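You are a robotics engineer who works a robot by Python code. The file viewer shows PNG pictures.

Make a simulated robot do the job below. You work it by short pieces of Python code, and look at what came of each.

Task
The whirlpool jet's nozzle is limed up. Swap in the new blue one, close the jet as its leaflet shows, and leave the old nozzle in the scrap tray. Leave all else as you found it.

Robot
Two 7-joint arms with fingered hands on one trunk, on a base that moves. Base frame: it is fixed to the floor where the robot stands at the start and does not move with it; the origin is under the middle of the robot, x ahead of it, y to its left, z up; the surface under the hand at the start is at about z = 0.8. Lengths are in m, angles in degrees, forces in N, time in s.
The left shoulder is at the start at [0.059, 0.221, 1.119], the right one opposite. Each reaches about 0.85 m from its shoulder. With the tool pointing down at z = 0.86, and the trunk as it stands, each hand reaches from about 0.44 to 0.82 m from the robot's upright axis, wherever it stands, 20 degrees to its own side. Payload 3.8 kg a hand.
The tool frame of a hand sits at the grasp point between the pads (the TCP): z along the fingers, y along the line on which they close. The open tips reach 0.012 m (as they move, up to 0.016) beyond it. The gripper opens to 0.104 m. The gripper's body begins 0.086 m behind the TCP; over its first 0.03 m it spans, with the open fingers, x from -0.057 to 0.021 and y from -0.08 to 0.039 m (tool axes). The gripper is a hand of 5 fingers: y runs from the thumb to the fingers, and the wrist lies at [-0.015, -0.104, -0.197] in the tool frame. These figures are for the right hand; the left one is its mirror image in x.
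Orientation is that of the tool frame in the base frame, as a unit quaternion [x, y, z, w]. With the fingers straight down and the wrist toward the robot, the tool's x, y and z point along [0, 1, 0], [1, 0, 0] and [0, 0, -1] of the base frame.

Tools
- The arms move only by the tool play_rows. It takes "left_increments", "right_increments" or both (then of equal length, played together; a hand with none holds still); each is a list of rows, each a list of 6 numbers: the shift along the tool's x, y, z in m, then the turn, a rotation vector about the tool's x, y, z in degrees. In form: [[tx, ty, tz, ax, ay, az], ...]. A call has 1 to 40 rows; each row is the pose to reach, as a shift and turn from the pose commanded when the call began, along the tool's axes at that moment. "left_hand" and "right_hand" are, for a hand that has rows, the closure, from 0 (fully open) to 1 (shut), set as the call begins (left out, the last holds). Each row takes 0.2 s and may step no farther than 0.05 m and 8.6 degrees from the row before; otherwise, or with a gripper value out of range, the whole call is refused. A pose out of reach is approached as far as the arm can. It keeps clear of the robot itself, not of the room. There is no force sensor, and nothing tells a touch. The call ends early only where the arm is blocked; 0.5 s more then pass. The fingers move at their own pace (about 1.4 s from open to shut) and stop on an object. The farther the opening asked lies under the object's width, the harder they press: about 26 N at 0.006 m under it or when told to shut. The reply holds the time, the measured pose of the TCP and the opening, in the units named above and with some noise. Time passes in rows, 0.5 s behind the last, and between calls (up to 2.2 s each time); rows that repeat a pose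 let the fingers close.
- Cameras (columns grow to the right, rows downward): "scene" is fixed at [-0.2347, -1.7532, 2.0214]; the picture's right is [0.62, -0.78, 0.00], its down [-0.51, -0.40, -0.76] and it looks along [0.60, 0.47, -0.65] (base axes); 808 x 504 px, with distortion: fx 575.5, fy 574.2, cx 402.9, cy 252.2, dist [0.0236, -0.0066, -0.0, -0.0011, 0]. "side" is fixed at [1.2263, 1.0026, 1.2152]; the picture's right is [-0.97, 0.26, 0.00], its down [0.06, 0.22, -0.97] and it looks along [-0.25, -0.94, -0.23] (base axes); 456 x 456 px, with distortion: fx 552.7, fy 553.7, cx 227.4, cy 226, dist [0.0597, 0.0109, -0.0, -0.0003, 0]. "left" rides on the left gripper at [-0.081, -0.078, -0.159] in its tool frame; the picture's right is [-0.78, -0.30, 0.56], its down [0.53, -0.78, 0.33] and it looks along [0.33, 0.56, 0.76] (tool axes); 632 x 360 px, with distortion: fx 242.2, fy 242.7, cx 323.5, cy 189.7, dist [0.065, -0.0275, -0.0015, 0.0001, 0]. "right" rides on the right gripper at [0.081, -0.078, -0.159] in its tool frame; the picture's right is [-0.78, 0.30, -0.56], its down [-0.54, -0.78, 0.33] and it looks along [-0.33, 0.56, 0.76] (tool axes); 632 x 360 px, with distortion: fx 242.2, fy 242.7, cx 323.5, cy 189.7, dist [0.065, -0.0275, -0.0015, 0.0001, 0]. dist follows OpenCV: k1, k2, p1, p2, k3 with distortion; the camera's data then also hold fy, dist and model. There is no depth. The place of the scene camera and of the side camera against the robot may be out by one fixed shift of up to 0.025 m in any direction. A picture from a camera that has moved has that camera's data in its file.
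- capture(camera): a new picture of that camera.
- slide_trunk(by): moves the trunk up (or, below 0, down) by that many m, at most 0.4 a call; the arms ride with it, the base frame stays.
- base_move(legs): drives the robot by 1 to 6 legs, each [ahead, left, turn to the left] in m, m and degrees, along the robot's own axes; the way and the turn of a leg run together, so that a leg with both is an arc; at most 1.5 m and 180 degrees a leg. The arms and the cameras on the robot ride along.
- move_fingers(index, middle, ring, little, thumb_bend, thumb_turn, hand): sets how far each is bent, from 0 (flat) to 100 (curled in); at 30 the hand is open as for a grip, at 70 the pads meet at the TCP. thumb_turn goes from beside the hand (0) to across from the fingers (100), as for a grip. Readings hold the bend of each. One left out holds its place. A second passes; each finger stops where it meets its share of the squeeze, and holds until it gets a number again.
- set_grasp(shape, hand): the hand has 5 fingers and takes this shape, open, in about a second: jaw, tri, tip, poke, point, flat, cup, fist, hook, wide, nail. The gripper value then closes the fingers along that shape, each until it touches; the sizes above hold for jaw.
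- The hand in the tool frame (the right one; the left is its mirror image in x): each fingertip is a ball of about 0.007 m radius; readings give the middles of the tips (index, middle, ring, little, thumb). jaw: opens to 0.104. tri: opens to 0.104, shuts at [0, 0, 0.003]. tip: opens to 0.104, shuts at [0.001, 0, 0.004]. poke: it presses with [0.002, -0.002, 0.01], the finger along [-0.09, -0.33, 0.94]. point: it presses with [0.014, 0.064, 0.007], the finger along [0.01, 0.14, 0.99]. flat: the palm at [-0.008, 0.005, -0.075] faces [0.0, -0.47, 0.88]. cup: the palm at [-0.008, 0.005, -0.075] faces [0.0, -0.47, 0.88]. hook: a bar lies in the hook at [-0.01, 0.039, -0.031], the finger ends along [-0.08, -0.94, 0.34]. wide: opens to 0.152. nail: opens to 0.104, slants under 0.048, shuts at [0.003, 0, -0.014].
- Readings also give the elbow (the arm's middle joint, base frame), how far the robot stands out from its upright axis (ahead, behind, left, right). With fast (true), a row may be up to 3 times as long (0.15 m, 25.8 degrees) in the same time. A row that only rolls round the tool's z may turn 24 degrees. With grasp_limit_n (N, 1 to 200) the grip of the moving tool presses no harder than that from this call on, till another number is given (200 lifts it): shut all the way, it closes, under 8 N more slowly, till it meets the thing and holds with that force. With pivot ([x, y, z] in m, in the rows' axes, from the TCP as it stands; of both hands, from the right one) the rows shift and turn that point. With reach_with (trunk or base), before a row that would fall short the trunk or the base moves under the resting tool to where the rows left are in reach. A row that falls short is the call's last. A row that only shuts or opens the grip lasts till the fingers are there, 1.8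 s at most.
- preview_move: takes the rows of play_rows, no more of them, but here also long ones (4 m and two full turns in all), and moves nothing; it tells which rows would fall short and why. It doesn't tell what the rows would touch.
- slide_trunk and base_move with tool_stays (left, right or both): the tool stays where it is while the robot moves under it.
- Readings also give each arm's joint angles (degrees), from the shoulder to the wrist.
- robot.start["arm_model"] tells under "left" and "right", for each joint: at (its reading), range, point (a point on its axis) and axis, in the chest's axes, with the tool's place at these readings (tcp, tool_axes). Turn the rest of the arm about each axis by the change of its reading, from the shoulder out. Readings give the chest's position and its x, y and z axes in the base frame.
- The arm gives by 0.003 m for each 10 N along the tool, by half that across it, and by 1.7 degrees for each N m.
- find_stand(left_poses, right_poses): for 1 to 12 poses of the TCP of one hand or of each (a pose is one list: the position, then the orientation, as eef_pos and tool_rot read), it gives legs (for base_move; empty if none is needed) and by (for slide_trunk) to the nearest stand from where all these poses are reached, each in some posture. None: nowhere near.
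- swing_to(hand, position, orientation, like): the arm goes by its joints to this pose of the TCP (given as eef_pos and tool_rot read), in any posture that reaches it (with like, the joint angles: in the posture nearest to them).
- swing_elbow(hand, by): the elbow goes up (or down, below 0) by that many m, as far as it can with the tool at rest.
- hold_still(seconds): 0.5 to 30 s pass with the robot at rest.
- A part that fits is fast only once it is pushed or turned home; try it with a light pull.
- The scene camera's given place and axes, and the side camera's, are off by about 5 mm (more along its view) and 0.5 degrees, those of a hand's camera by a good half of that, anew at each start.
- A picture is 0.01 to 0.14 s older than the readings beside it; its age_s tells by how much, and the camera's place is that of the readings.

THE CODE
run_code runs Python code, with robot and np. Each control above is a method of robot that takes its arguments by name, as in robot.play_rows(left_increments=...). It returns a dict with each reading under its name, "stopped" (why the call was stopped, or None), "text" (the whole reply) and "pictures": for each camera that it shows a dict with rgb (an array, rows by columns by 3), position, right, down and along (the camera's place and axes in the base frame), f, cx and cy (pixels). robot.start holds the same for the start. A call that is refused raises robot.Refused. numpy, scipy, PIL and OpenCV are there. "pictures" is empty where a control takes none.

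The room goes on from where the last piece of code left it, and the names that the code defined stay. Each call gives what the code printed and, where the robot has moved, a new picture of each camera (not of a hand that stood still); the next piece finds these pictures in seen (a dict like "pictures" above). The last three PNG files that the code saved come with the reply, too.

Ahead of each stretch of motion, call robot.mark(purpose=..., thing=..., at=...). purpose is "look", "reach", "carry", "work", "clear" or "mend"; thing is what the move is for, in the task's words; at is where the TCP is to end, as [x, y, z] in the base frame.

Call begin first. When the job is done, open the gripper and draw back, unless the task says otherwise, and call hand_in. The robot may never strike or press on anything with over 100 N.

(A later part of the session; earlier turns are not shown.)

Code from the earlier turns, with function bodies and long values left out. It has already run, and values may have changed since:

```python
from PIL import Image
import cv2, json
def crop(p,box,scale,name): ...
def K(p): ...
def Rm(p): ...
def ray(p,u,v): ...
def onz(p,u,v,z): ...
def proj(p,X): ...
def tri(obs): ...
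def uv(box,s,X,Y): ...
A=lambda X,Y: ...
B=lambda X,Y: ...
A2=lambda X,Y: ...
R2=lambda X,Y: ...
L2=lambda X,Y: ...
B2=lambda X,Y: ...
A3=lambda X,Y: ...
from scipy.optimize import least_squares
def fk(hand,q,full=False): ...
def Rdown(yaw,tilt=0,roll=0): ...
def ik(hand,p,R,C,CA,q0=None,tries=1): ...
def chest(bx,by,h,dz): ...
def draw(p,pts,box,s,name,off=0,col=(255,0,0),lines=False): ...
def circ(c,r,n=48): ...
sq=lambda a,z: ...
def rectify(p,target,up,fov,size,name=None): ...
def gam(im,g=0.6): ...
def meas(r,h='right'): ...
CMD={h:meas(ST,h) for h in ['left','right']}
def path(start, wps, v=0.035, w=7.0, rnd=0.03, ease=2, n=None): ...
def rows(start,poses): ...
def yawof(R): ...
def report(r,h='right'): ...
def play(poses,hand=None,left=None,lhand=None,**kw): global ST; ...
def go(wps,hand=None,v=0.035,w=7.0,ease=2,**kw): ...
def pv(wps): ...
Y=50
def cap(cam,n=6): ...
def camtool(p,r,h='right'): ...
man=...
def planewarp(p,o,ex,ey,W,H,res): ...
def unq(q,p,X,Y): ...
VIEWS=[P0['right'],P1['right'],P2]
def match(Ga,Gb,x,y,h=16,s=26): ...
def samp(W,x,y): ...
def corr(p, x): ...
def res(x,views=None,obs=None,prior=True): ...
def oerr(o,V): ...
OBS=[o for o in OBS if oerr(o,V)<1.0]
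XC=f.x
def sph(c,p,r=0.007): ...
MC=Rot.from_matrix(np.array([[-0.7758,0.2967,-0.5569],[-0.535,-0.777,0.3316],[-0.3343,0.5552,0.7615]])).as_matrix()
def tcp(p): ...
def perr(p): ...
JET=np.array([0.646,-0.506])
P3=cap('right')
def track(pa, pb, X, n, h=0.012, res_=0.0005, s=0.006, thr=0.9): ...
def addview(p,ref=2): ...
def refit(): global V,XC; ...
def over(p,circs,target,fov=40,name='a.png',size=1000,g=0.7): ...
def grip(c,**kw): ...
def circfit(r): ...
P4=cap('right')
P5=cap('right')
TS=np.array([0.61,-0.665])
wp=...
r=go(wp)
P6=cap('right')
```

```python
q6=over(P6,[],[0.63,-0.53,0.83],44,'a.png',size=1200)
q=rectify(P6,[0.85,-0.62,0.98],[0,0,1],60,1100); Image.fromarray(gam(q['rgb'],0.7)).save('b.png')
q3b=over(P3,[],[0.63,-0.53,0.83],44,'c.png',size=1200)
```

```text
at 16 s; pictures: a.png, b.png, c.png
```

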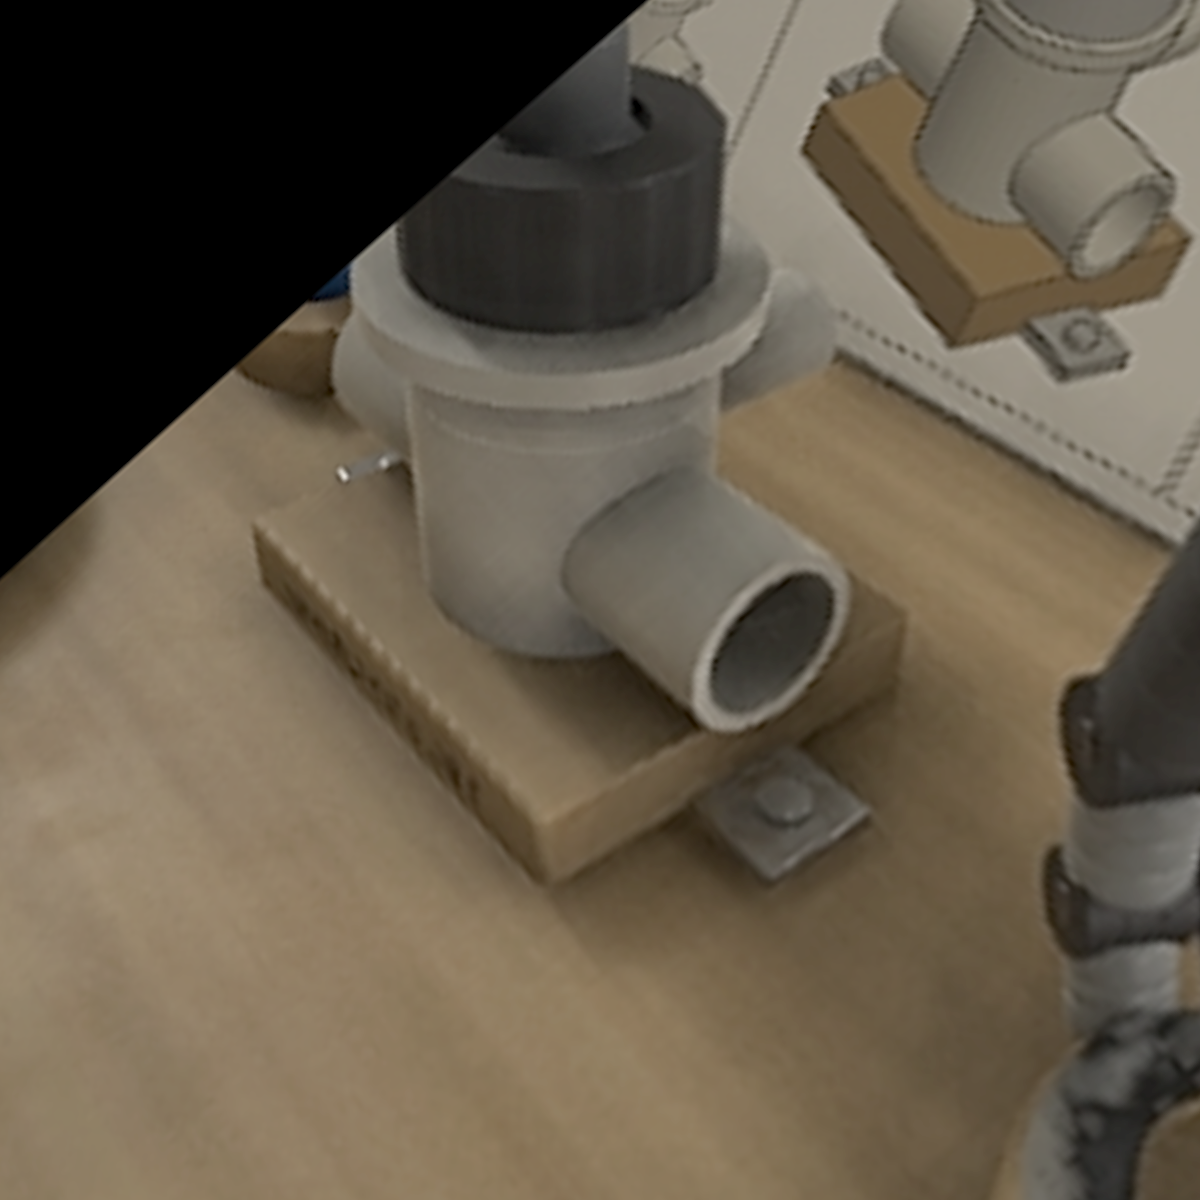

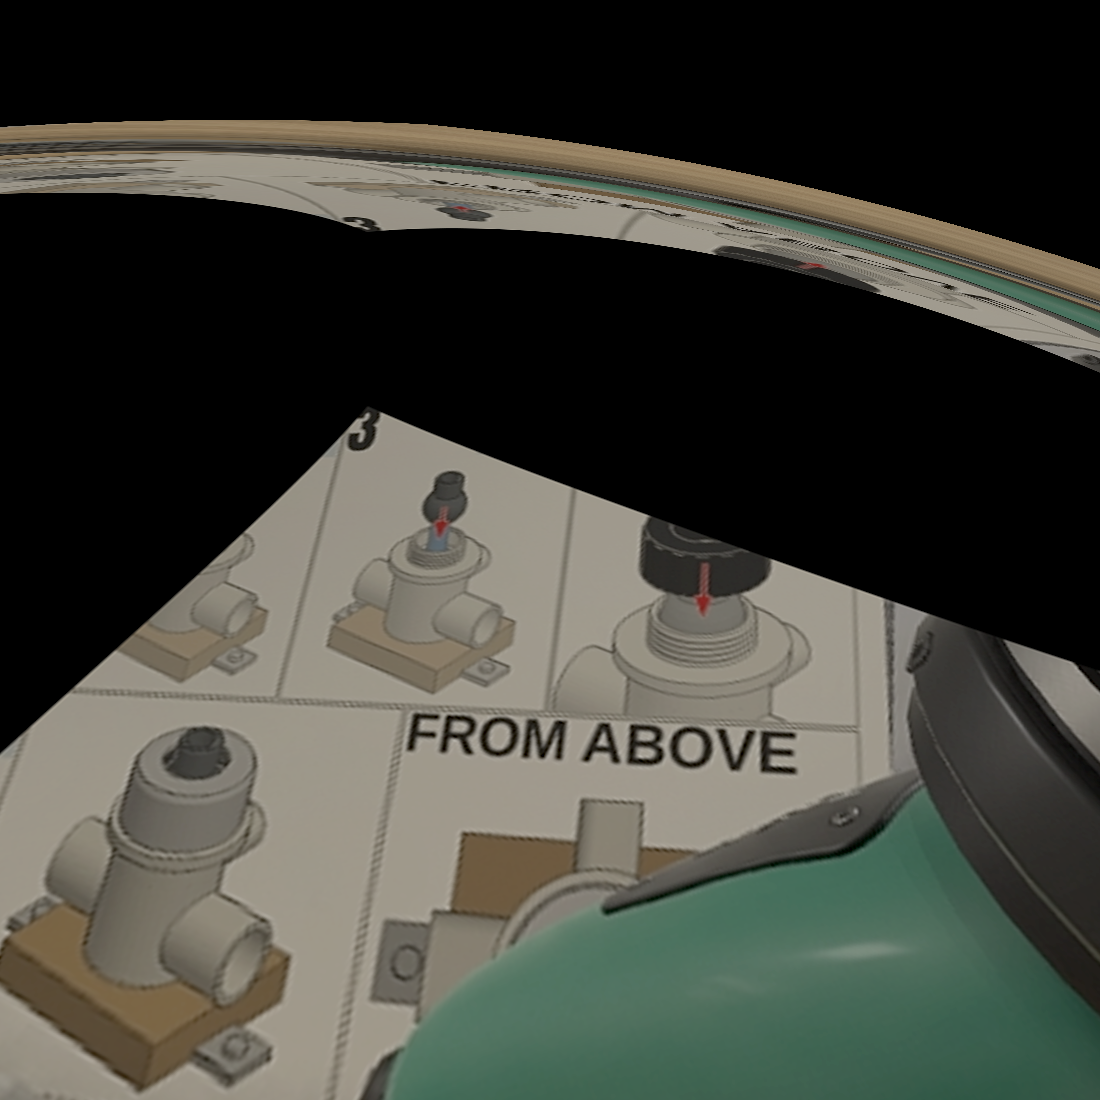

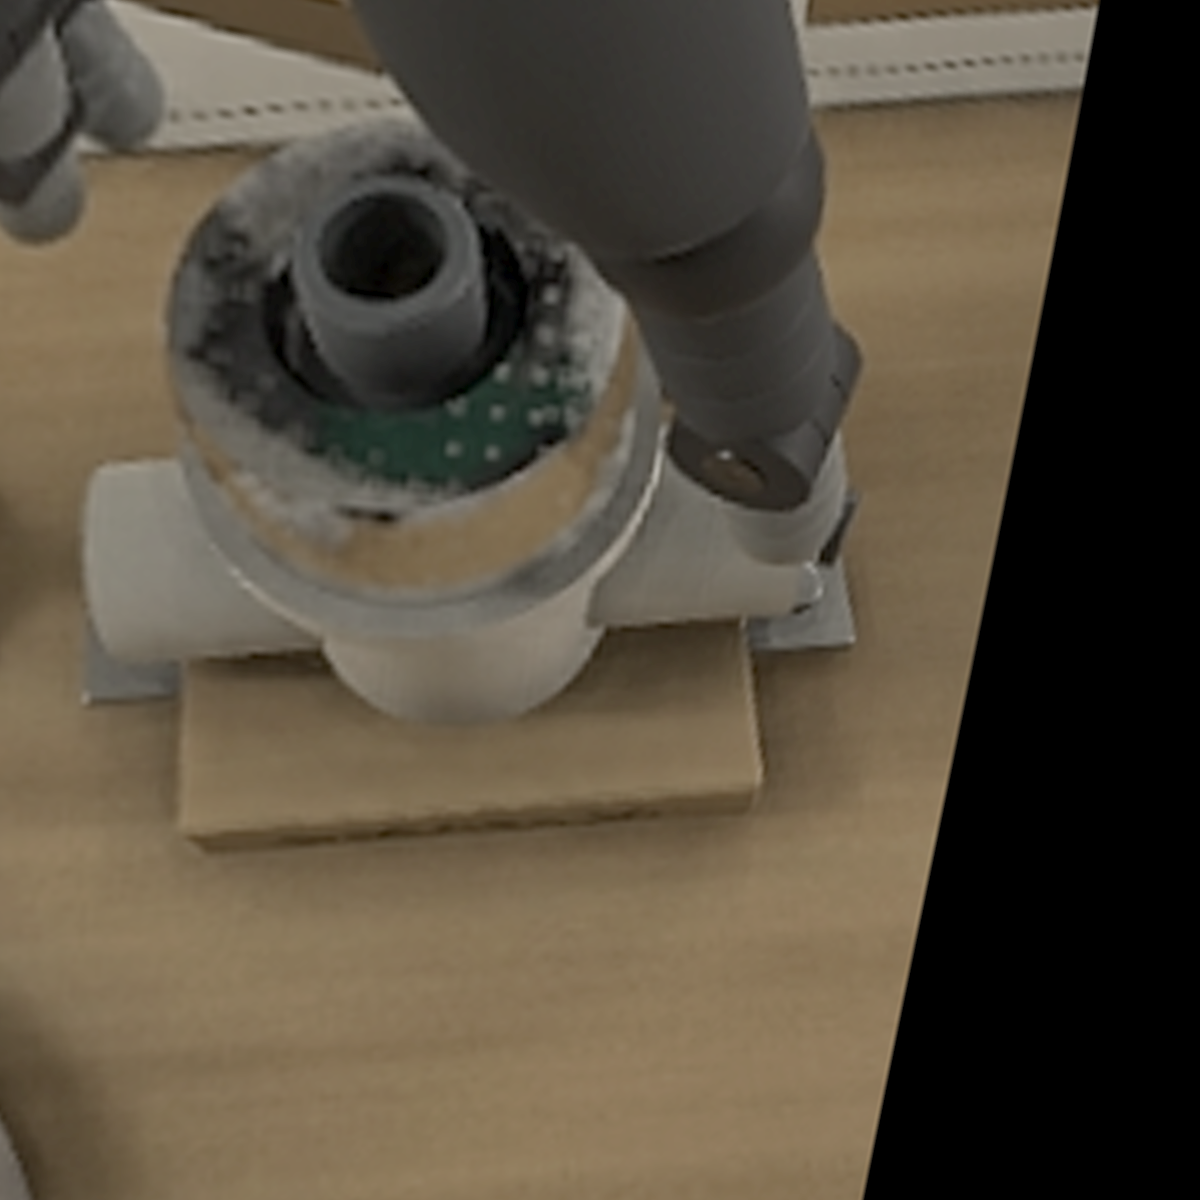

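```python
print(addview(P6,ref=1))
k=4
OBS[2][k]=unq(q6,P6,253,524); OBS[3][k]=unq(q6,P6,541,821); OBS[5][k]=unq(q6,P6,771,876)
OBS[2][3]=unq(q3b,P3,179,833); OBS[3][3]=unq(q3b,P3,763,787); OBS[5][3]=unq(q3b,P3,856,643)
def fullres(x):
    n=len(VIEWS); V=[corr(corr(p,x[:6]),x[6+6*i:12+6*i]) for i,p in enumerate(VIEWS)]; out=[]
    for j,o in enumerate(OBS):
        X,_=tri([(V[v],*o[v]) for v in o]); s=0.35 if j<6 else 0.15
        for v in o: out+=list((proj(V[v],X)[0]-o[v])/s)
        if j==0: out+=list((X[:2]-[0.6455,-0.5073])/0.001)
    e=x[6:].reshape(n,6)
    return np.r_[out,x[:3]/0.002,x[3:6]/np.radians(0.25),(e[:,:3]/0.0006).ravel(),(e[:,3:]/np.radians(0.07)).ravel()]
f=least_squares(fullres,np.zeros(6+6*len(VIEWS)),loss='soft_l1',x_scale=0.001,max_nfev=25); XF=f.x; XC=XF[:6]
print(XC[:3]*1000,np.degrees(XC[3:]),'tool shift',MC.T@XC[:3]*1000,f.cost); print((XF[6:].reshape(-1,6)*[1e3,1e3,1e3,57,57,57]).round(2))
V=[corr(corr(p,XC),XF[6+6*i:12+6*i]) for i,p in enumerate(VIEWS)]
for k,o in zip(man,OBS): print(k,tri([(V[v],*o[v]) for v in o]))
def zat(q,X,Y,xy):
    o,d=ray(q,X,Y); t=((np.array(xy)-o[:2])@d[:2])/(d[:2]@d[:2]); return (o+t*d)
bR=tri([(V[v],*OBS[3][v]) for v in OBS[3]])[0]
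print('board bottom',zat(V[4],*unq(q6,P6,546,884),bR[:2]))
c=tri([(V[v],*OBS[0][v]) for v in OBS[0]])[0]
cs=[circ([c[0],c[1],0.903],0.026),circ([c[0],c[1],0.880],0.026),circ([c[0],c[1],0.879],0.0345),circ([c[0],c[1],0.814],0.026)]
over(V[4],cs,[*JET,0.865],34,'a.png');
```

```text
1
[3.4586 0.2671 1.4045] [ 0.2498 -0.1576  0.0468] tool shift [-3.2957  1.5983 -0.7678] 26.568609027904753
[[ 0.02 -0.2   0.33  0.   -0.02 -0.  ]
 [ 0.14  0.16 -0.43  0.    0.08  0.02]
 [-0.3  -0.65 -0.1  -0.04 -0.03  0.02]
 [ 0.42  0.95 -0.18  0.09  0.01 -0.01]
 [-0.08 -0.01  0.64 -0.01 -0.03 -0.02]]
eye (array([ 0.6451, -0.507 ,  0.9214]), [0.0008, 0.0004, 0.0004])
blue (array([ 0.6729, -0.3825,  0.8471]), [0.0001, 0.0001])
bL (array([ 0.6089, -0.4538,  0.8165]), [0.0008, 0.0007, 0.0003, 0.0002])
bR (array([ 0.6003, -0.5525,  0.8179]), [0.0005, 0.001, 0.0007, 0.0003])
plL (array([ 0.6408, -0.4343,  0.8021]), [0.0002, 0.0004, 0.0003])
plR (array([ 0.6271, -0.5776,  0.8052]), [0.0004, 0.0004, 0.0001, 0.0001])
board bottom [ 0.6004 -0.5526  0.8024]
at 16 s; pictures: a.png
```

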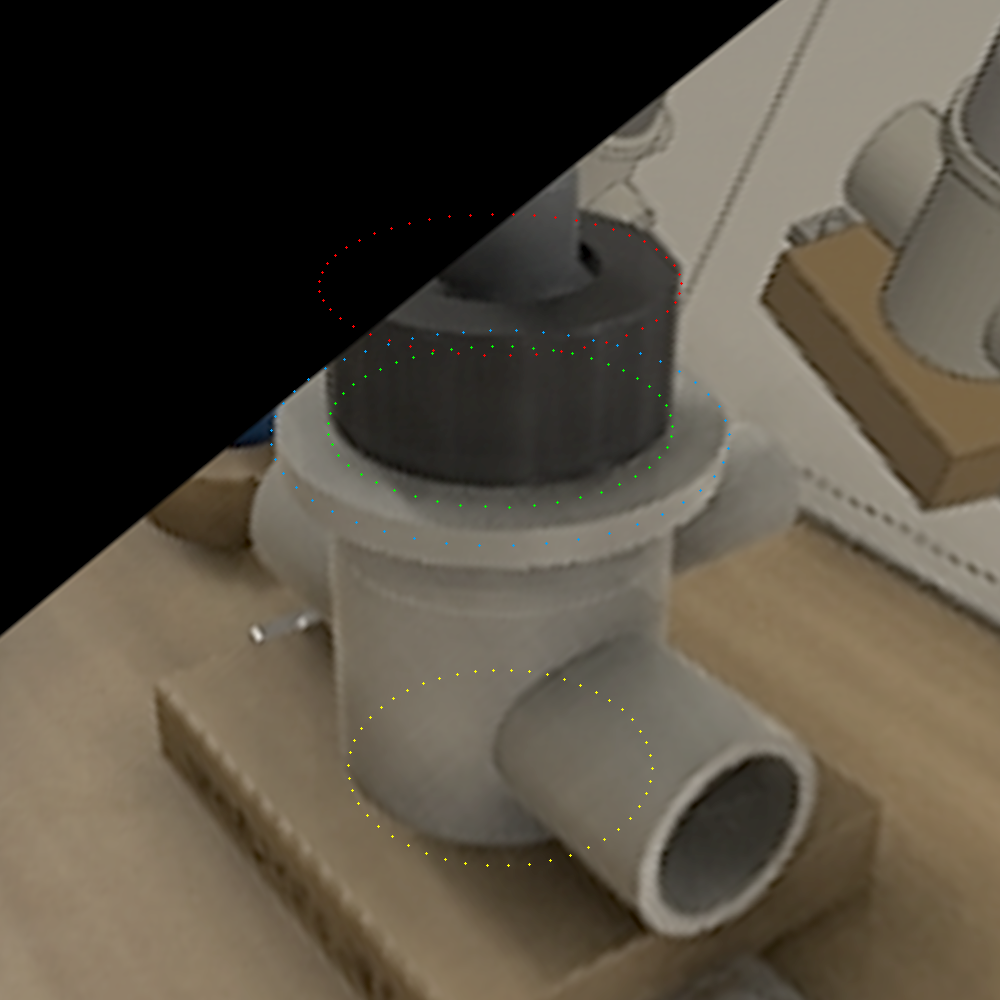

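```python
robot.mark(purpose='carry',thing='chrome trim of the whirlpool jet',at=[*TS,0.823])
r=go([([*TS,0.823],Rdown(Y),0.006)],ease=1)
P7=cap('right'); print(perr(P7))
JET=np.array([0.6445,-0.5072])
C=np.array(r['chest position']); CA=np.array(r['chest axes']).T; print(C)
q=None
for y in range(-90,151,15):
    q,e=ik('right',[*JET,0.90],Rdown(y),C,CA,q0=q); print(y,q.round(0),round(e,2),(C+CA@fk('right',q,True)[2][3]).round(2))
over(corr(P7,XC),[],[*TS,0.82],50,'a.png');
```

```text
right t 17.2 stopped None pos [ 0.6109 -0.6656  0.8234] err mm [ 0.9 -0.6  0.4] rot err [-0.2  0.1  0. ] open 0.0459 bend [50.0, 52.0, 100.0, 100.0, 55.0, 100.0] q [39.4, 46.4, -20.6, 58.7, 82.4, -71.3, -65.7]
(array([ 0.6104, -0.6667,  0.8237]), array([ 0.37, -1.73,  0.65]), array([-0.08,  0.02, -0.05]))
[ 0.0552 -0.2525  1.206 ]
-90 [  75.   27.  -75.   67.   41. -110.  123.] 0.0 [ 0.35 -0.58  1.12]
-75 [  83.   34.  -89.   77.   49. -100.  118.] 0.0 [ 0.35 -0.61  1.15]
-60 [ 86.  39. -95.  85.  49. -91. 110.] 0.0 [ 0.34 -0.64  1.16]
-45 [ 80.  45. -87.  91.  42. -85.  96.] 0.0 [ 0.32 -0.66  1.15]
-30 [ 73.  49. -79.  95.  39. -77.  80.] 0.0 [ 0.29 -0.68  1.13]
-15 [ 68.  53. -72.  96.  41. -68.  64.] 0.0 [ 0.28 -0.69  1.12]
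0 [ 63.  55. -67.  96.  48. -60.  44.] 0.0 [ 0.26 -0.7   1.11]
15 [ 61.  56. -62.  93.  59. -54.  22.] 0.0 [ 0.26 -0.7   1.11]
30 [ 59.  55. -58.  88.  72. -53.  -3.] 0.0 [ 0.26 -0.7   1.11]
45 [ 58.  51. -54.  81.  84. -58. -28.] 0.0 [ 0.27 -0.69  1.1 ]
60 [ 60.  47. -51.  72.  91. -67. -49.] 0.0 [ 0.28 -0.67  1.09]
75 [ 65.  42. -55.  61.  99. -75. -67.] 0.0 [ 0.31 -0.65  1.1 ]
90 [ 72.  36. -61.  48. 104. -84. -85.] 0.0 [ 0.33 -0.63  1.12]
105 [  78.   27.  -66.   30.  104.  -94. -104.] 0.0 [ 0.36 -0.58  1.14]
120 [  84.   16.  -74.   11.  105. -102. -125.] 0.79 [ 0.38 -0.53  1.15]
135 [  84.   14.  -77.   11.  102. -106. -137.] 1.84 [ 0.38 -0.52  1.16]
150 [  85.   12.  -80.   11.   99. -109. -150.] 2.54 [ 0.38 -0.51  1.16]
at 17 s; pictures: scene, right, side, a.png
```

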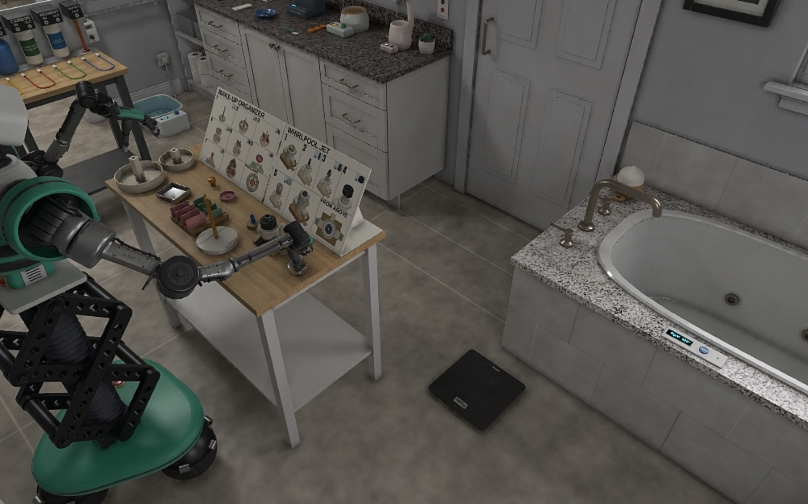

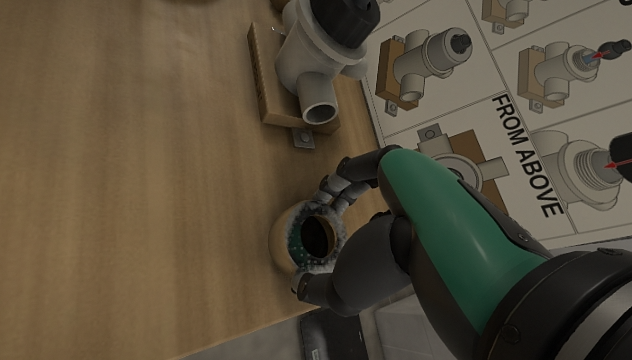

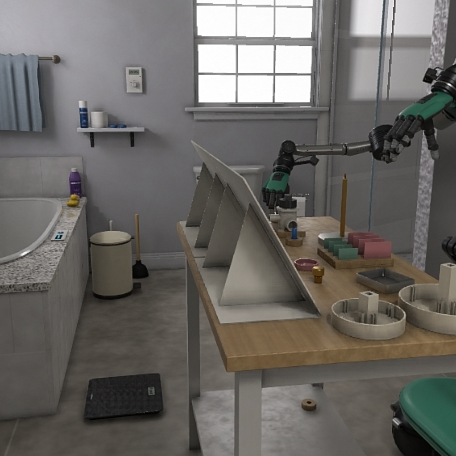

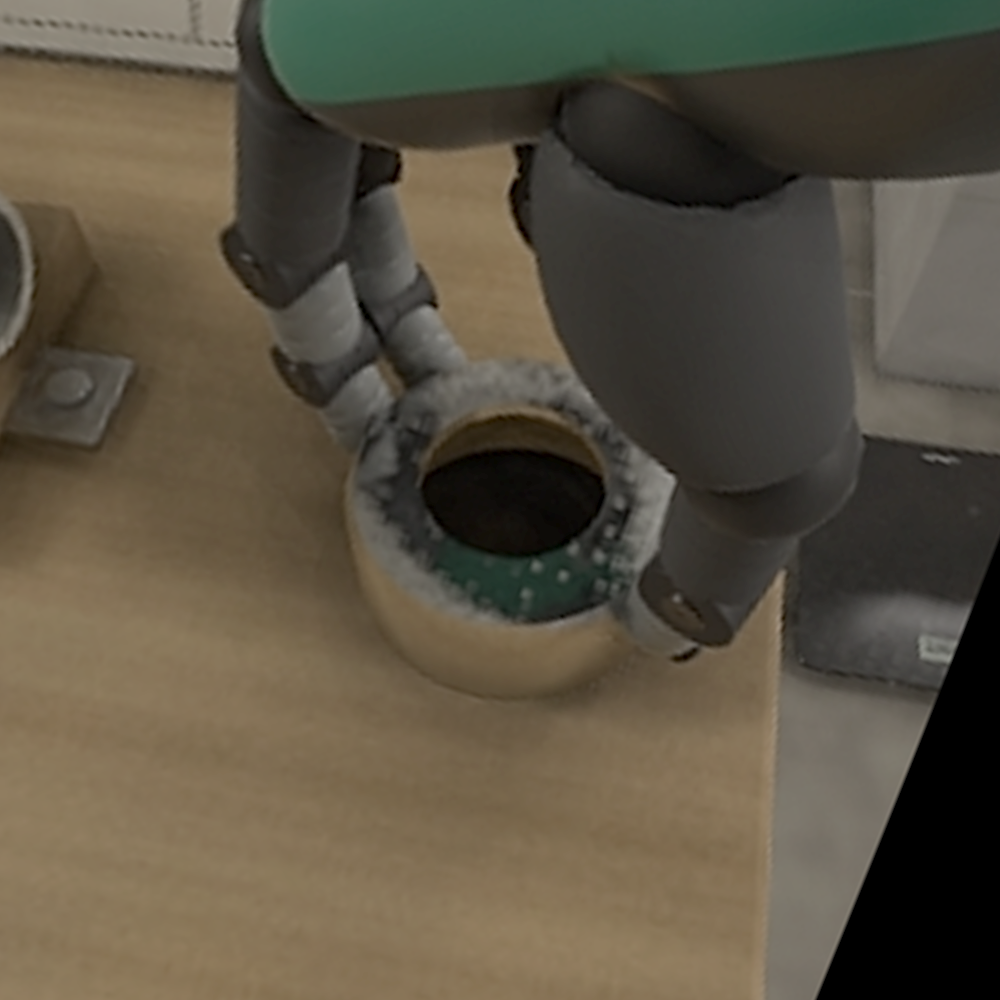

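```python
robot.mark(purpose='clear',thing='chrome trim of the whirlpool jet',at=[*TS,0.88])
r=grip(0.25)
Y0=-70
wp=[([*TS,0.88],Rdown(Y),0.03),([0.62,-0.62,0.955],Rdown(20),0.04),([*JET,0.955],Rdown(-45),0.04),([*JET,0.935],Rdown(Y0),0.03)]
pv(wp)
ps=path(CMD['right'],wp,w=8.0); print(len(ps))
robot.mark(purpose='reach',thing='black nut of the whirlpool jet',at=[*JET,0.935])
r=play(ps)
P8=cap('right'); print(perr(P8),r['right_elbow'])
cs=[circ([*JET,0.9055],0.026),circ([*JET,0.882],0.0345),circ([*JET,0.9214],0.011)]
over(corr(P8,XC),cs,[*JET,0.89],36,'a.png');
```

```text
right t 18.9 stopped None pos [ 0.6104 -0.6661  0.8229] err mm [ 0.4 -1.1 -0.1] rot err [-0.2  0.2  0. ] open 0.0778 bend [40.0, 40.0, 96.0, 96.0, 40.0, 99.0] q [39.3, 46.5, -20.5, 58.7, 82.5, -71.3, -65.7]
[[ 0.0077  0.0462  0.0037]
 [-0.0082  0.0467  0.0043]
 [ 0.0002 -0.0472  0.0028]]
every row is in reach
right fingertips at the last pose, as now bent (base frame): [[0.669, -0.548, 0.93], [0.654, -0.554, 0.93], [0.62, -0.51, 0.99], [0.609, -0.512, 0.996], [0.63, -0.463, 0.931]]
19
right t 23.1 stopped None pos [ 0.6456 -0.5075  0.9339] err mm [ 1.1 -0.3 -1.1] rot err [ 0.1  0.  -0.2] open 0.0777 bend [40.0, 40.0, 95.0, 96.0, 40.0, 99.0] q [52.9, 21.1, -36.3, 81.3, 2.8, -113.7, 86.2]
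(array([ 0.6464, -0.5074,  0.9346]), array([ 1.91, -0.18, -0.44]), array([-0.05, -0.04, -0.27])) [0.3176, -0.5611, 1.0393]
at 23 s; pictures: scene, right, side, a.png
```

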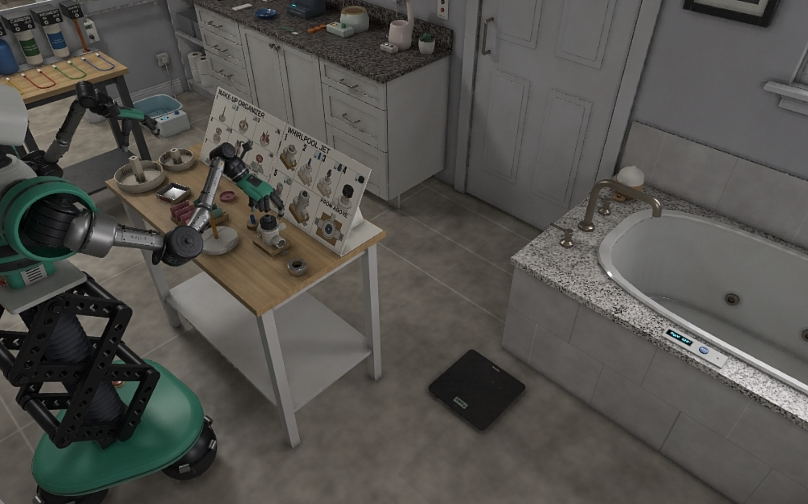

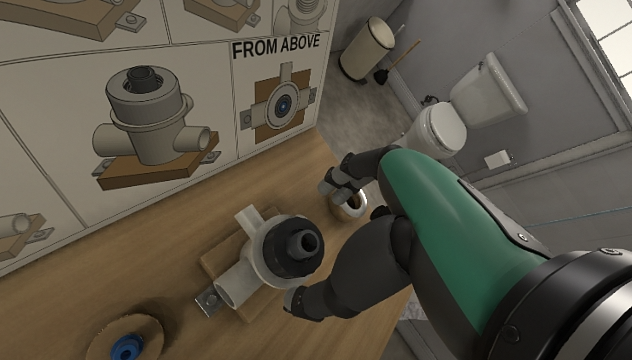

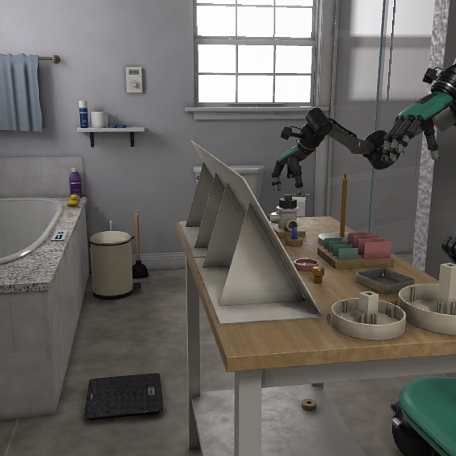

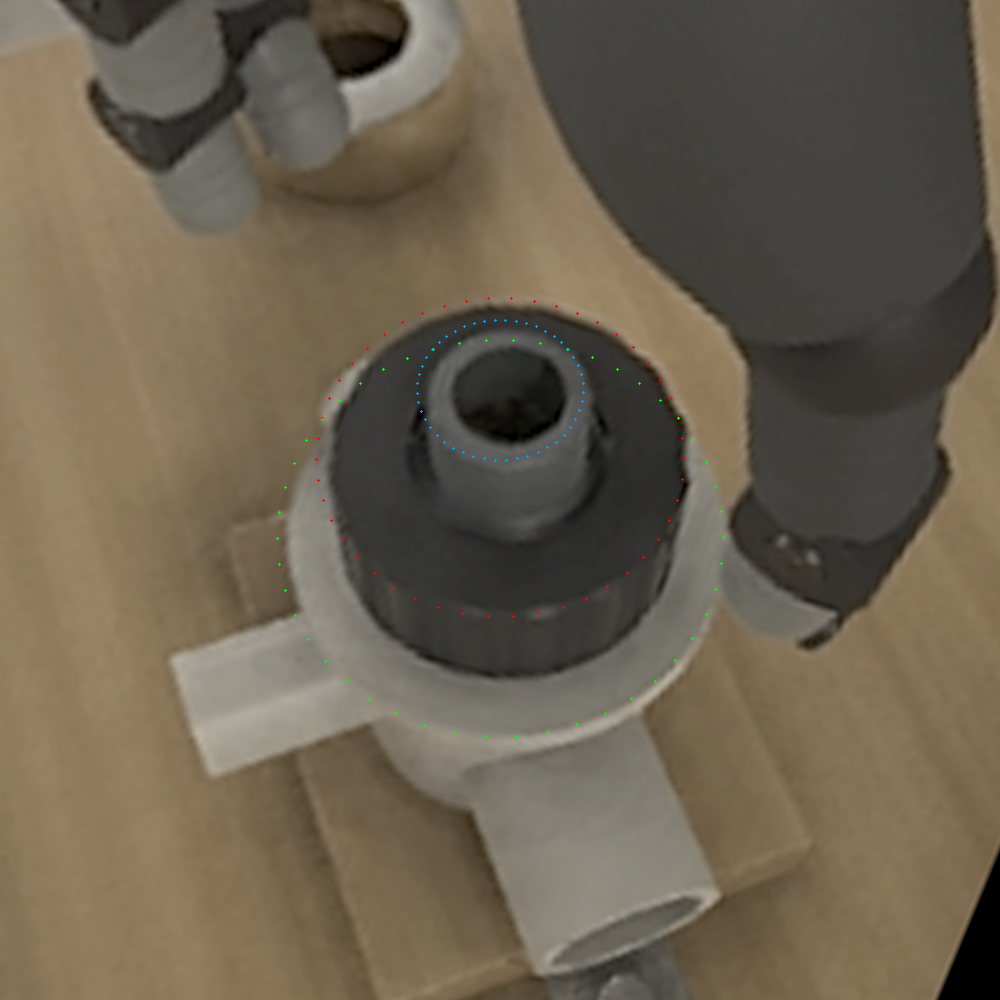

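```python
JC=np.array([0.6428,-0.5067])
robot.mark(purpose='reach',thing='black nut of the whirlpool jet',at=[*JC,0.899])
r=go([([*JC,0.899],Rdown(Y0),0.018)],ease=1)
P9=cap('right'); print(perr(P9))
r=grip(1.0); print(circfit(r))
P10=cap('right'); print(perr(P10))
over(corr(P10,XC),cs,[*JET,0.89],44,'a.png');
crop(cap('side'),(255,165,325,245),12,'b.png')
pv([([*JC,0.90],Rdown(10)),([*JC,0.90],Rdown(100))])
```

```text
right t 24.1 stopped None pos [ 0.6435 -0.5057  0.8976] err mm [ 0.7  1.  -1.4] rot err [-0.   0.1 -0.2] open 0.0777 bend [40.0, 40.0, 95.0, 96.0, 40.0, 99.0] q [50.2, 21.3, -37.9, 79.6, 2.8, -109.8, 88.8]
(array([ 0.6443, -0.5063,  0.8999]), array([1.52, 0.44, 0.9 ]), array([-0.07,  0.08, -0.13]))
right t 25.8 stopped None pos [ 0.6435 -0.5053  0.8979] err mm [ 0.7  1.4 -1.1] rot err [-0.1  0.1 -0.1] open 0.044 bend [53.0, 53.0, 96.0, 97.0, 52.0, 100.0] q [50.2, 21.3, -37.8, 79.7, 2.8, -109.8, 88.8]
[[ 0.0093  0.0289  0.0041]
 [-0.0087  0.0288  0.0039]
 [-0.0001 -0.0292  0.0033]]
(array([0.0005, 0.0005]), np.float64(0.029725459631067642))
(array([ 0.6443, -0.5059,  0.9002]), array([1.53, 0.8 , 1.19]), array([-0.04,  0.02, -0.11]))
every row is in reach
right fingertips at the last pose, as now bent (base frame): [[0.63, -0.48, 0.895], [0.648, -0.477, 0.895], [0.67, -0.51, 0.956], [0.681, -0.509, 0.962], [0.649, -0.537, 0.896]]
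at 26 s; pictures: scene, right, side, a.png, b.png
```

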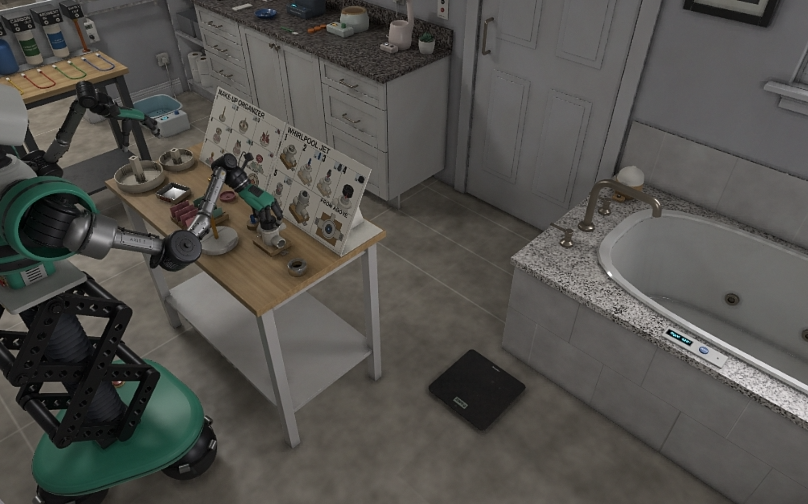

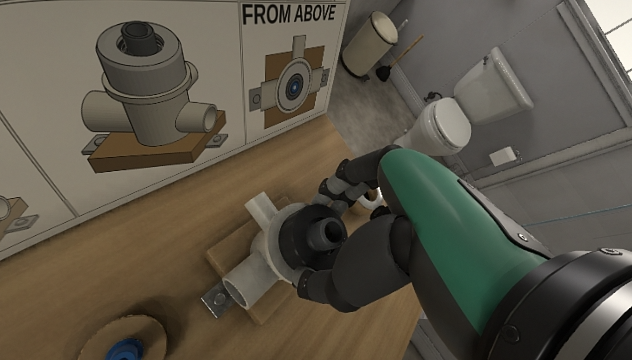

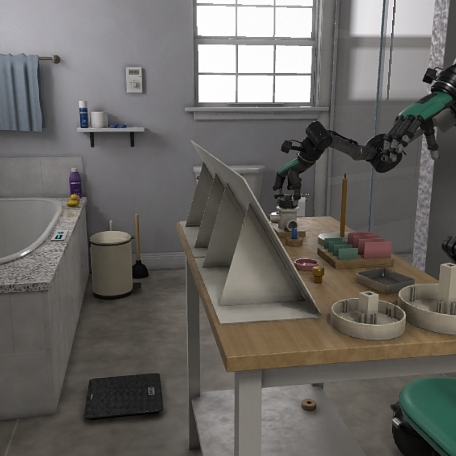

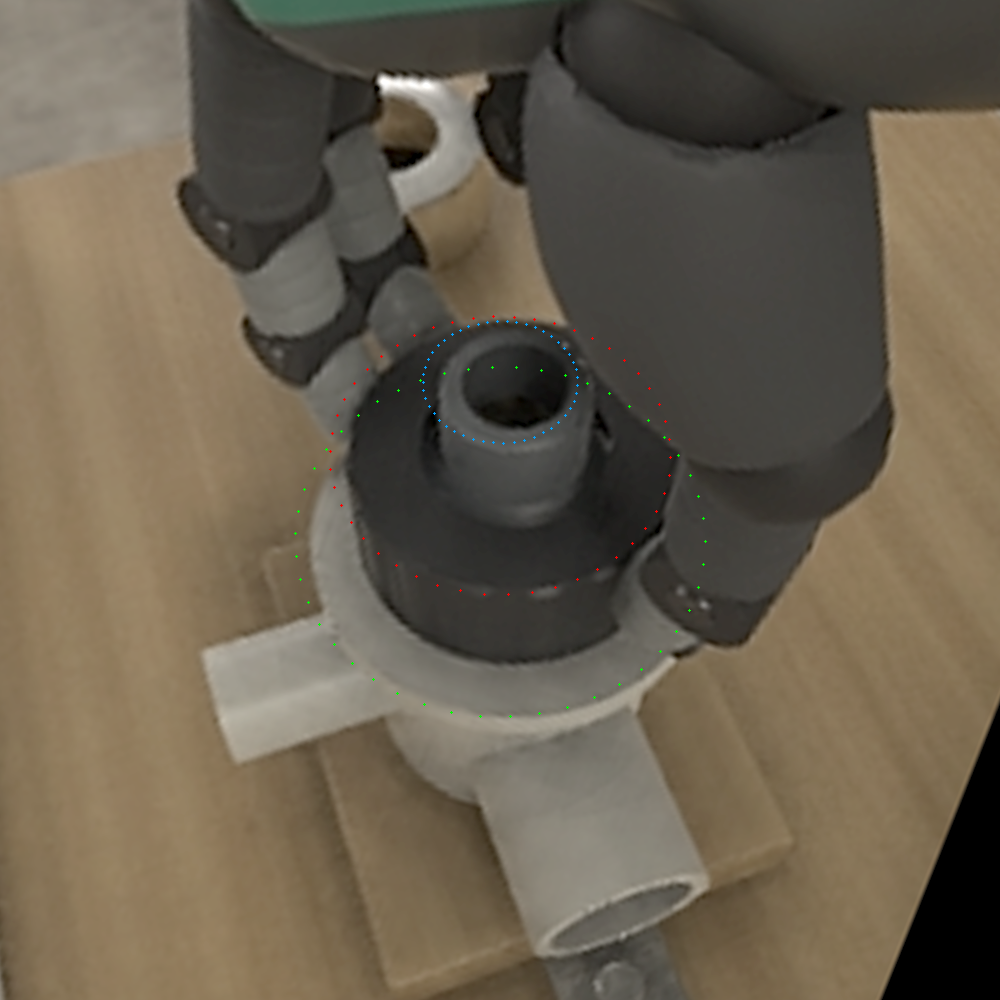

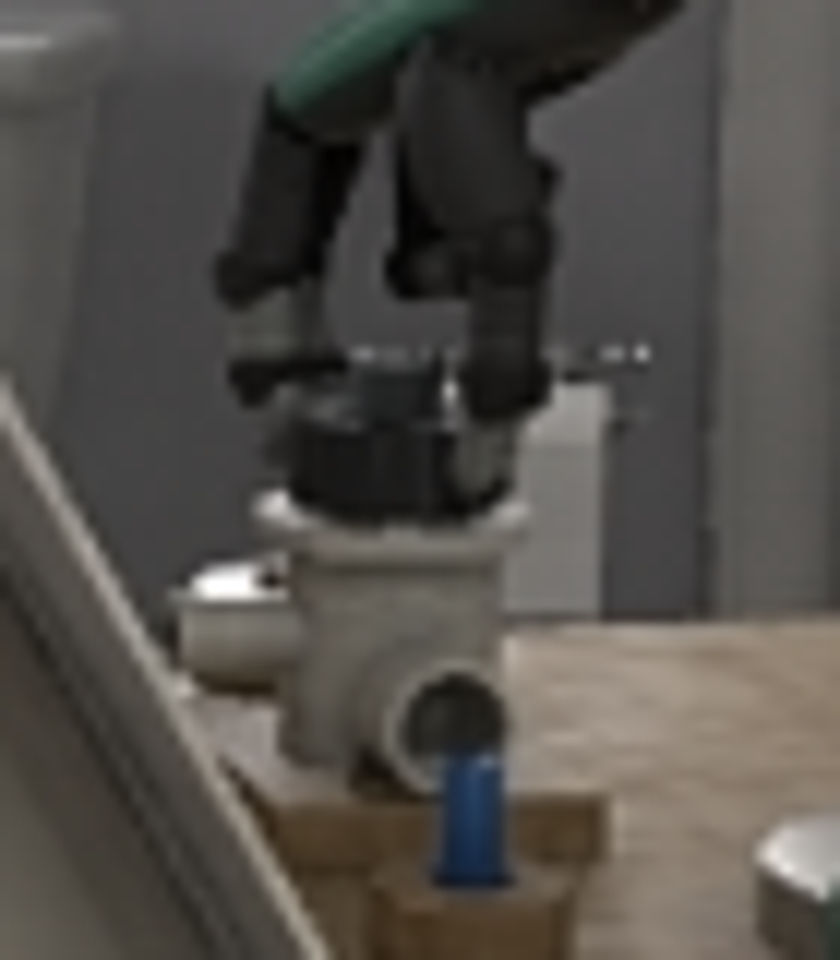

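```python
def turn(y0,y1,z0,z1,xy=None,step=8.4,ease=1.5):
    xy=JC if xy is None else xy
    n=int(np.ceil(abs(y1-y0)/step+ease)); k=np.arange(1,n+1)[:,None]-np.linspace(0,ease,21)[None]
    s=np.clip(k/(n-ease),0,1).mean(1)
    return [(np.array([xy[0],xy[1],z0+(z1-z0)*a]),Rdown(y0+(y1-y0)*a)) for a in s]
Y1=95
robot.mark(purpose='work',thing='black nut of the whirlpool jet',at=[*JC,0.9005])
r=play(turn(Y0,Y1,0.899,0.9005)); print(np.array(r['right_fingertips'])[[0,1,4]],circfit(r))
P11=cap('right'); print(perr(P11))
over(corr(P11,XC),cs,[*JET,0.89],44,'a.png');
crop(cap('side'),(255,165,325,245),12,'b.png')
```

```text
right t 30.6 stopped None pos [ 0.6437 -0.5058  0.9   ] err mm [ 0.9  0.9 -0.5] rot err [ 0.  -0.2 -0.2] open 0.0386 bend [53.0, 54.0, 100.0, 100.0, 55.0, 100.0] q [66.0, 29.3, -39.5, 44.3, 85.0, -94.4, -90.1]
[[ 0.0082  0.0291  0.0035]
 [-0.0083  0.0288  0.0033]
 [-0.0001 -0.0292  0.0033]] (array([0.0005, 0.0005]), np.float64(0.02966539695549344))
(array([ 0.6432, -0.506 ,  0.9004]), array([ 0.43,  0.71, -0.09]), array([ 0.11, -0.19, -0.1 ]))
at 31 s; pictures: scene, right, side, a.png, b.png
```

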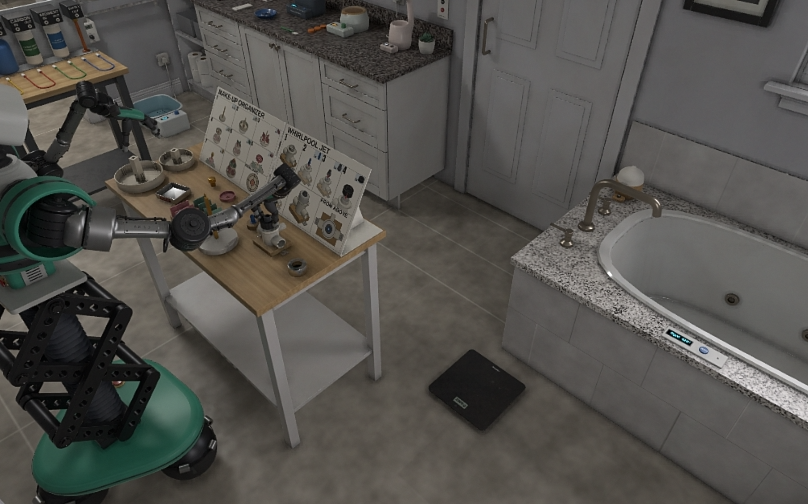

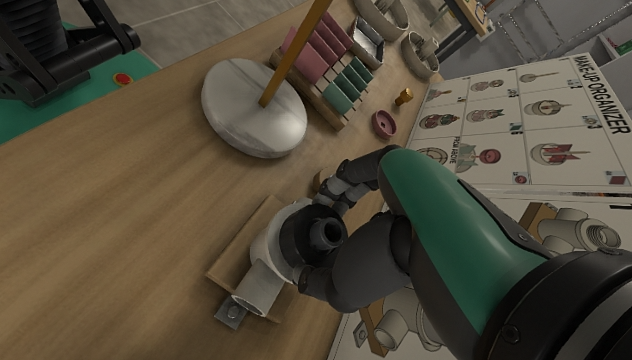

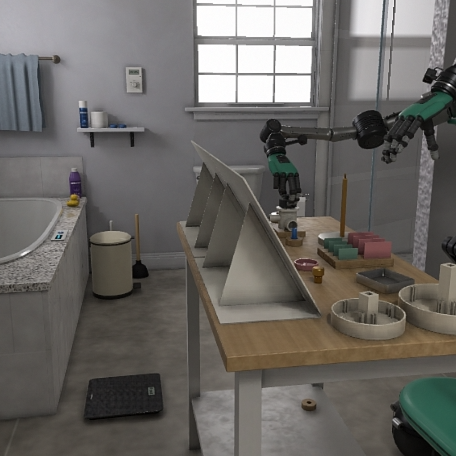

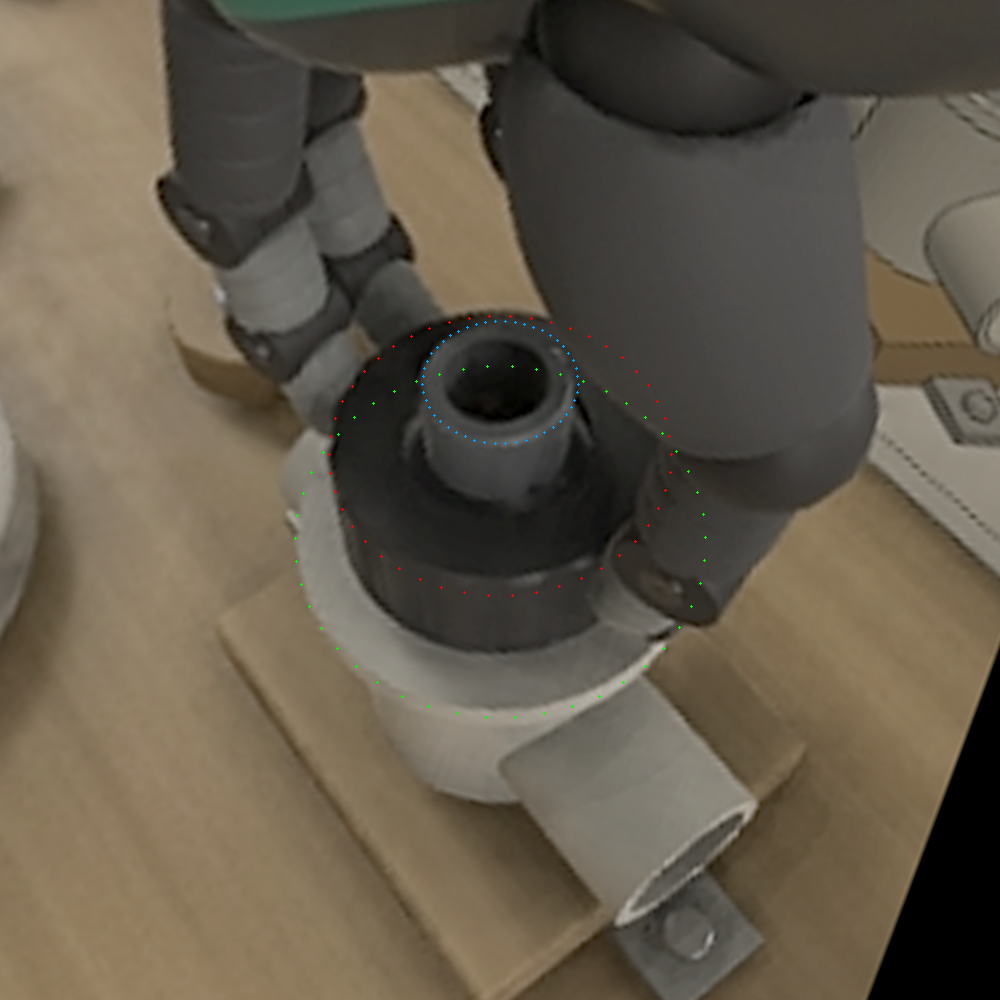

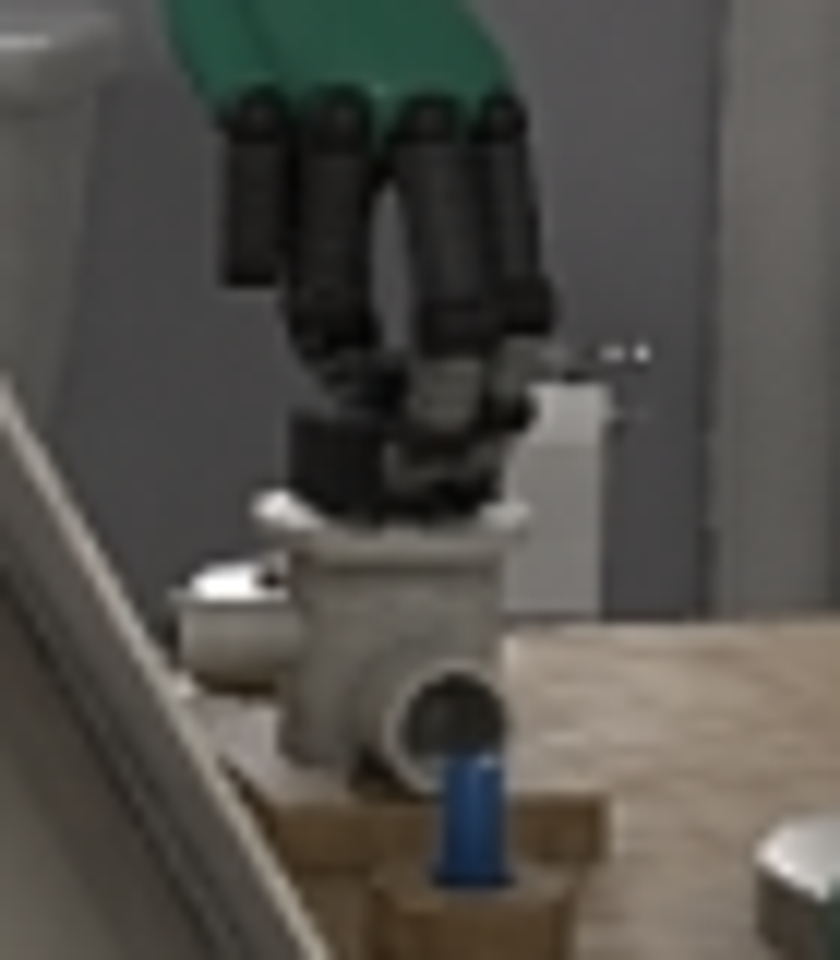

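```python
def nutgap(p,name=None):
    # radial profile on the near side: edges of nut and flange, in a view aimed at the jet
    q=rectify(corr(p,XC),[*JET,0.89],[0,0,1],44,1000); g=cv2.cvtColor(q['rgb'],cv2.COLOR_RGB2GRAY).astype(float)
    pr_=g[300:780,485:515].mean(1); d=np.gradient(cv2.GaussianBlur(pr_[:,None],(0,0),2)[:,0])
    pk=[(i+300,round(d[i],1)) for i in range(1,len(d)-1) if abs(d[i])>0.7 and abs(d[i])>=abs(d[i-1]) and abs(d[i])>abs(d[i+1])]
    if name: Image.fromarray(gam(q['rgb'],0.7)).save(name)
    return [(a,float(b)) for a,b in pk]
print(nutgap(P10)); print(nutgap(P11))
robot.mark(purpose='work',thing='black nut of the whirlpool jet',at=[*JC,0.904])
r=grip(0.28)
r=play(turn(Y1,Y0,0.9005,0.9005,step=14))
r=grip(1.0); print(circfit(r))
P12=cap('right'); print(perr(P12)); print(nutgap(P12,'a.png'))
r=play(turn(Y0,Y1,0.9005,0.9045)); print(np.array(r['right_fingertips'])[[0,1,4]],circfit(r))
P13=cap('right'); print(perr(P13)); print(nutgap(P13,'b.png'))
crop(cap('side'),(255,165,325,245),12,'c.png')
```

```text
[(320, -7.3), (331, 1.7), (346, -2.1), (400, -1.0), (427, 5.1), (442, 0.9), (451, -2.0), (514, -0.8), (524, -1.3), (587, 1.0), (664, 7.0), (683, 0.7), (717, 6.2), (732, -3.1), (751, -1.8), (764, 1.2)]
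[(310, -8.1), (330, 0.7), (339, -2.4), (422, 5.2), (437, 3.2), (446, -3.0), (499, -2.0), (577, 1.9), (645, -0.7), (653, 5.7), (666, 1.0), (701, -0.8), (710, 7.1), (725, -2.5), (753, -2.2)]
right t 32.3 stopped None pos [ 0.6433 -0.506   0.9011] err mm [0.5 0.7 0.6] rot err [ 0.1 -0.1 -0.3] open 0.0772 bend [41.0, 41.0, 95.0, 97.0, 40.0, 99.0] q [65.9, 29.5, -39.5, 44.6, 85.0, -94.5, -89.8]
[[ 0.008   0.0453  0.0037]
 [-0.0091  0.0455  0.0038]
 [ 0.0001 -0.0456  0.0032]]
right t 35.6 stopped None pos [ 0.644  -0.5081  0.8997] err mm [ 1.2 -1.4 -0.8] rot err [ 0.   0.  -0.3] open 0.0772 bend [41.0, 41.0, 95.0, 96.0, 40.0, 99.0] q [51.1, 22.3, -39.3, 79.9, 4.6, -110.0, 90.0]
right t 37.7 stopped None pos [ 0.6438 -0.5085  0.8994] err mm [ 1.  -1.8 -1.1] rot err [-0.   0.1 -0.2] open 0.0393 bend [54.0, 55.0, 99.0, 100.0, 55.0, 100.0] q [51.1, 22.4, -39.4, 79.9, 4.6, -109.9, 89.9]
[[ 0.009   0.0277  0.0043]
 [-0.0086  0.0265  0.0039]
 [ 0.0001 -0.0312  0.0041]]
(array([ 0.0021, -0.0014]), np.float64(0.029883685794555793))
(array([ 0.6428, -0.5075,  0.9008]), array([-0.03, -0.84,  0.3 ]), array([-0.1 ,  0.04, -0.23]))
[(311, -7.0), (329, 2.5), (341, -2.4), (398, -1.3), (422, 4.8), (439, 0.9), (448, -1.4), (507, -0.8), (580, 2.5), (590, -1.8), (656, 6.3), (685, 0.7), (712, 4.1), (727, -2.2), (744, -3.2), (759, 0.7)]
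right t 42.4 stopped None pos [ 0.6452 -0.5061  0.9026] err mm [ 2.4  0.6 -1.9] rot err [ 0.2  0.  -0.1] open 0.0378 bend [54.0, 54.0, 100.0, 100.0, 55.0, 100.0] q [66.6, 29.4, -40.5, 43.9, 85.9, -94.3, -90.1]
[[ 0.0082  0.028   0.0034]
 [-0.0107  0.0274  0.0041]
 [ 0.0001 -0.0312  0.0041]] (array([-0.0003, -0.001 ]), np.float64(0.030217445122814948))
(array([ 0.6437, -0.5051,  0.9021]), array([ 0.89,  1.64, -2.43]), array([ 0.17, -0.09, -0.05]))
[(306, -9.9), (330, 1.7), (342, -3.4), (426, 5.2), (442, 3.4), (450, -2.6), (496, -1.3), (575, 2.9), (584, -0.7), (651, 4.6), (679, 0.8), (710, 6.9), (725, -2.0), (749, -1.8)]
at 42 s; pictures: scene, side, a.png, b.png, c.png
```

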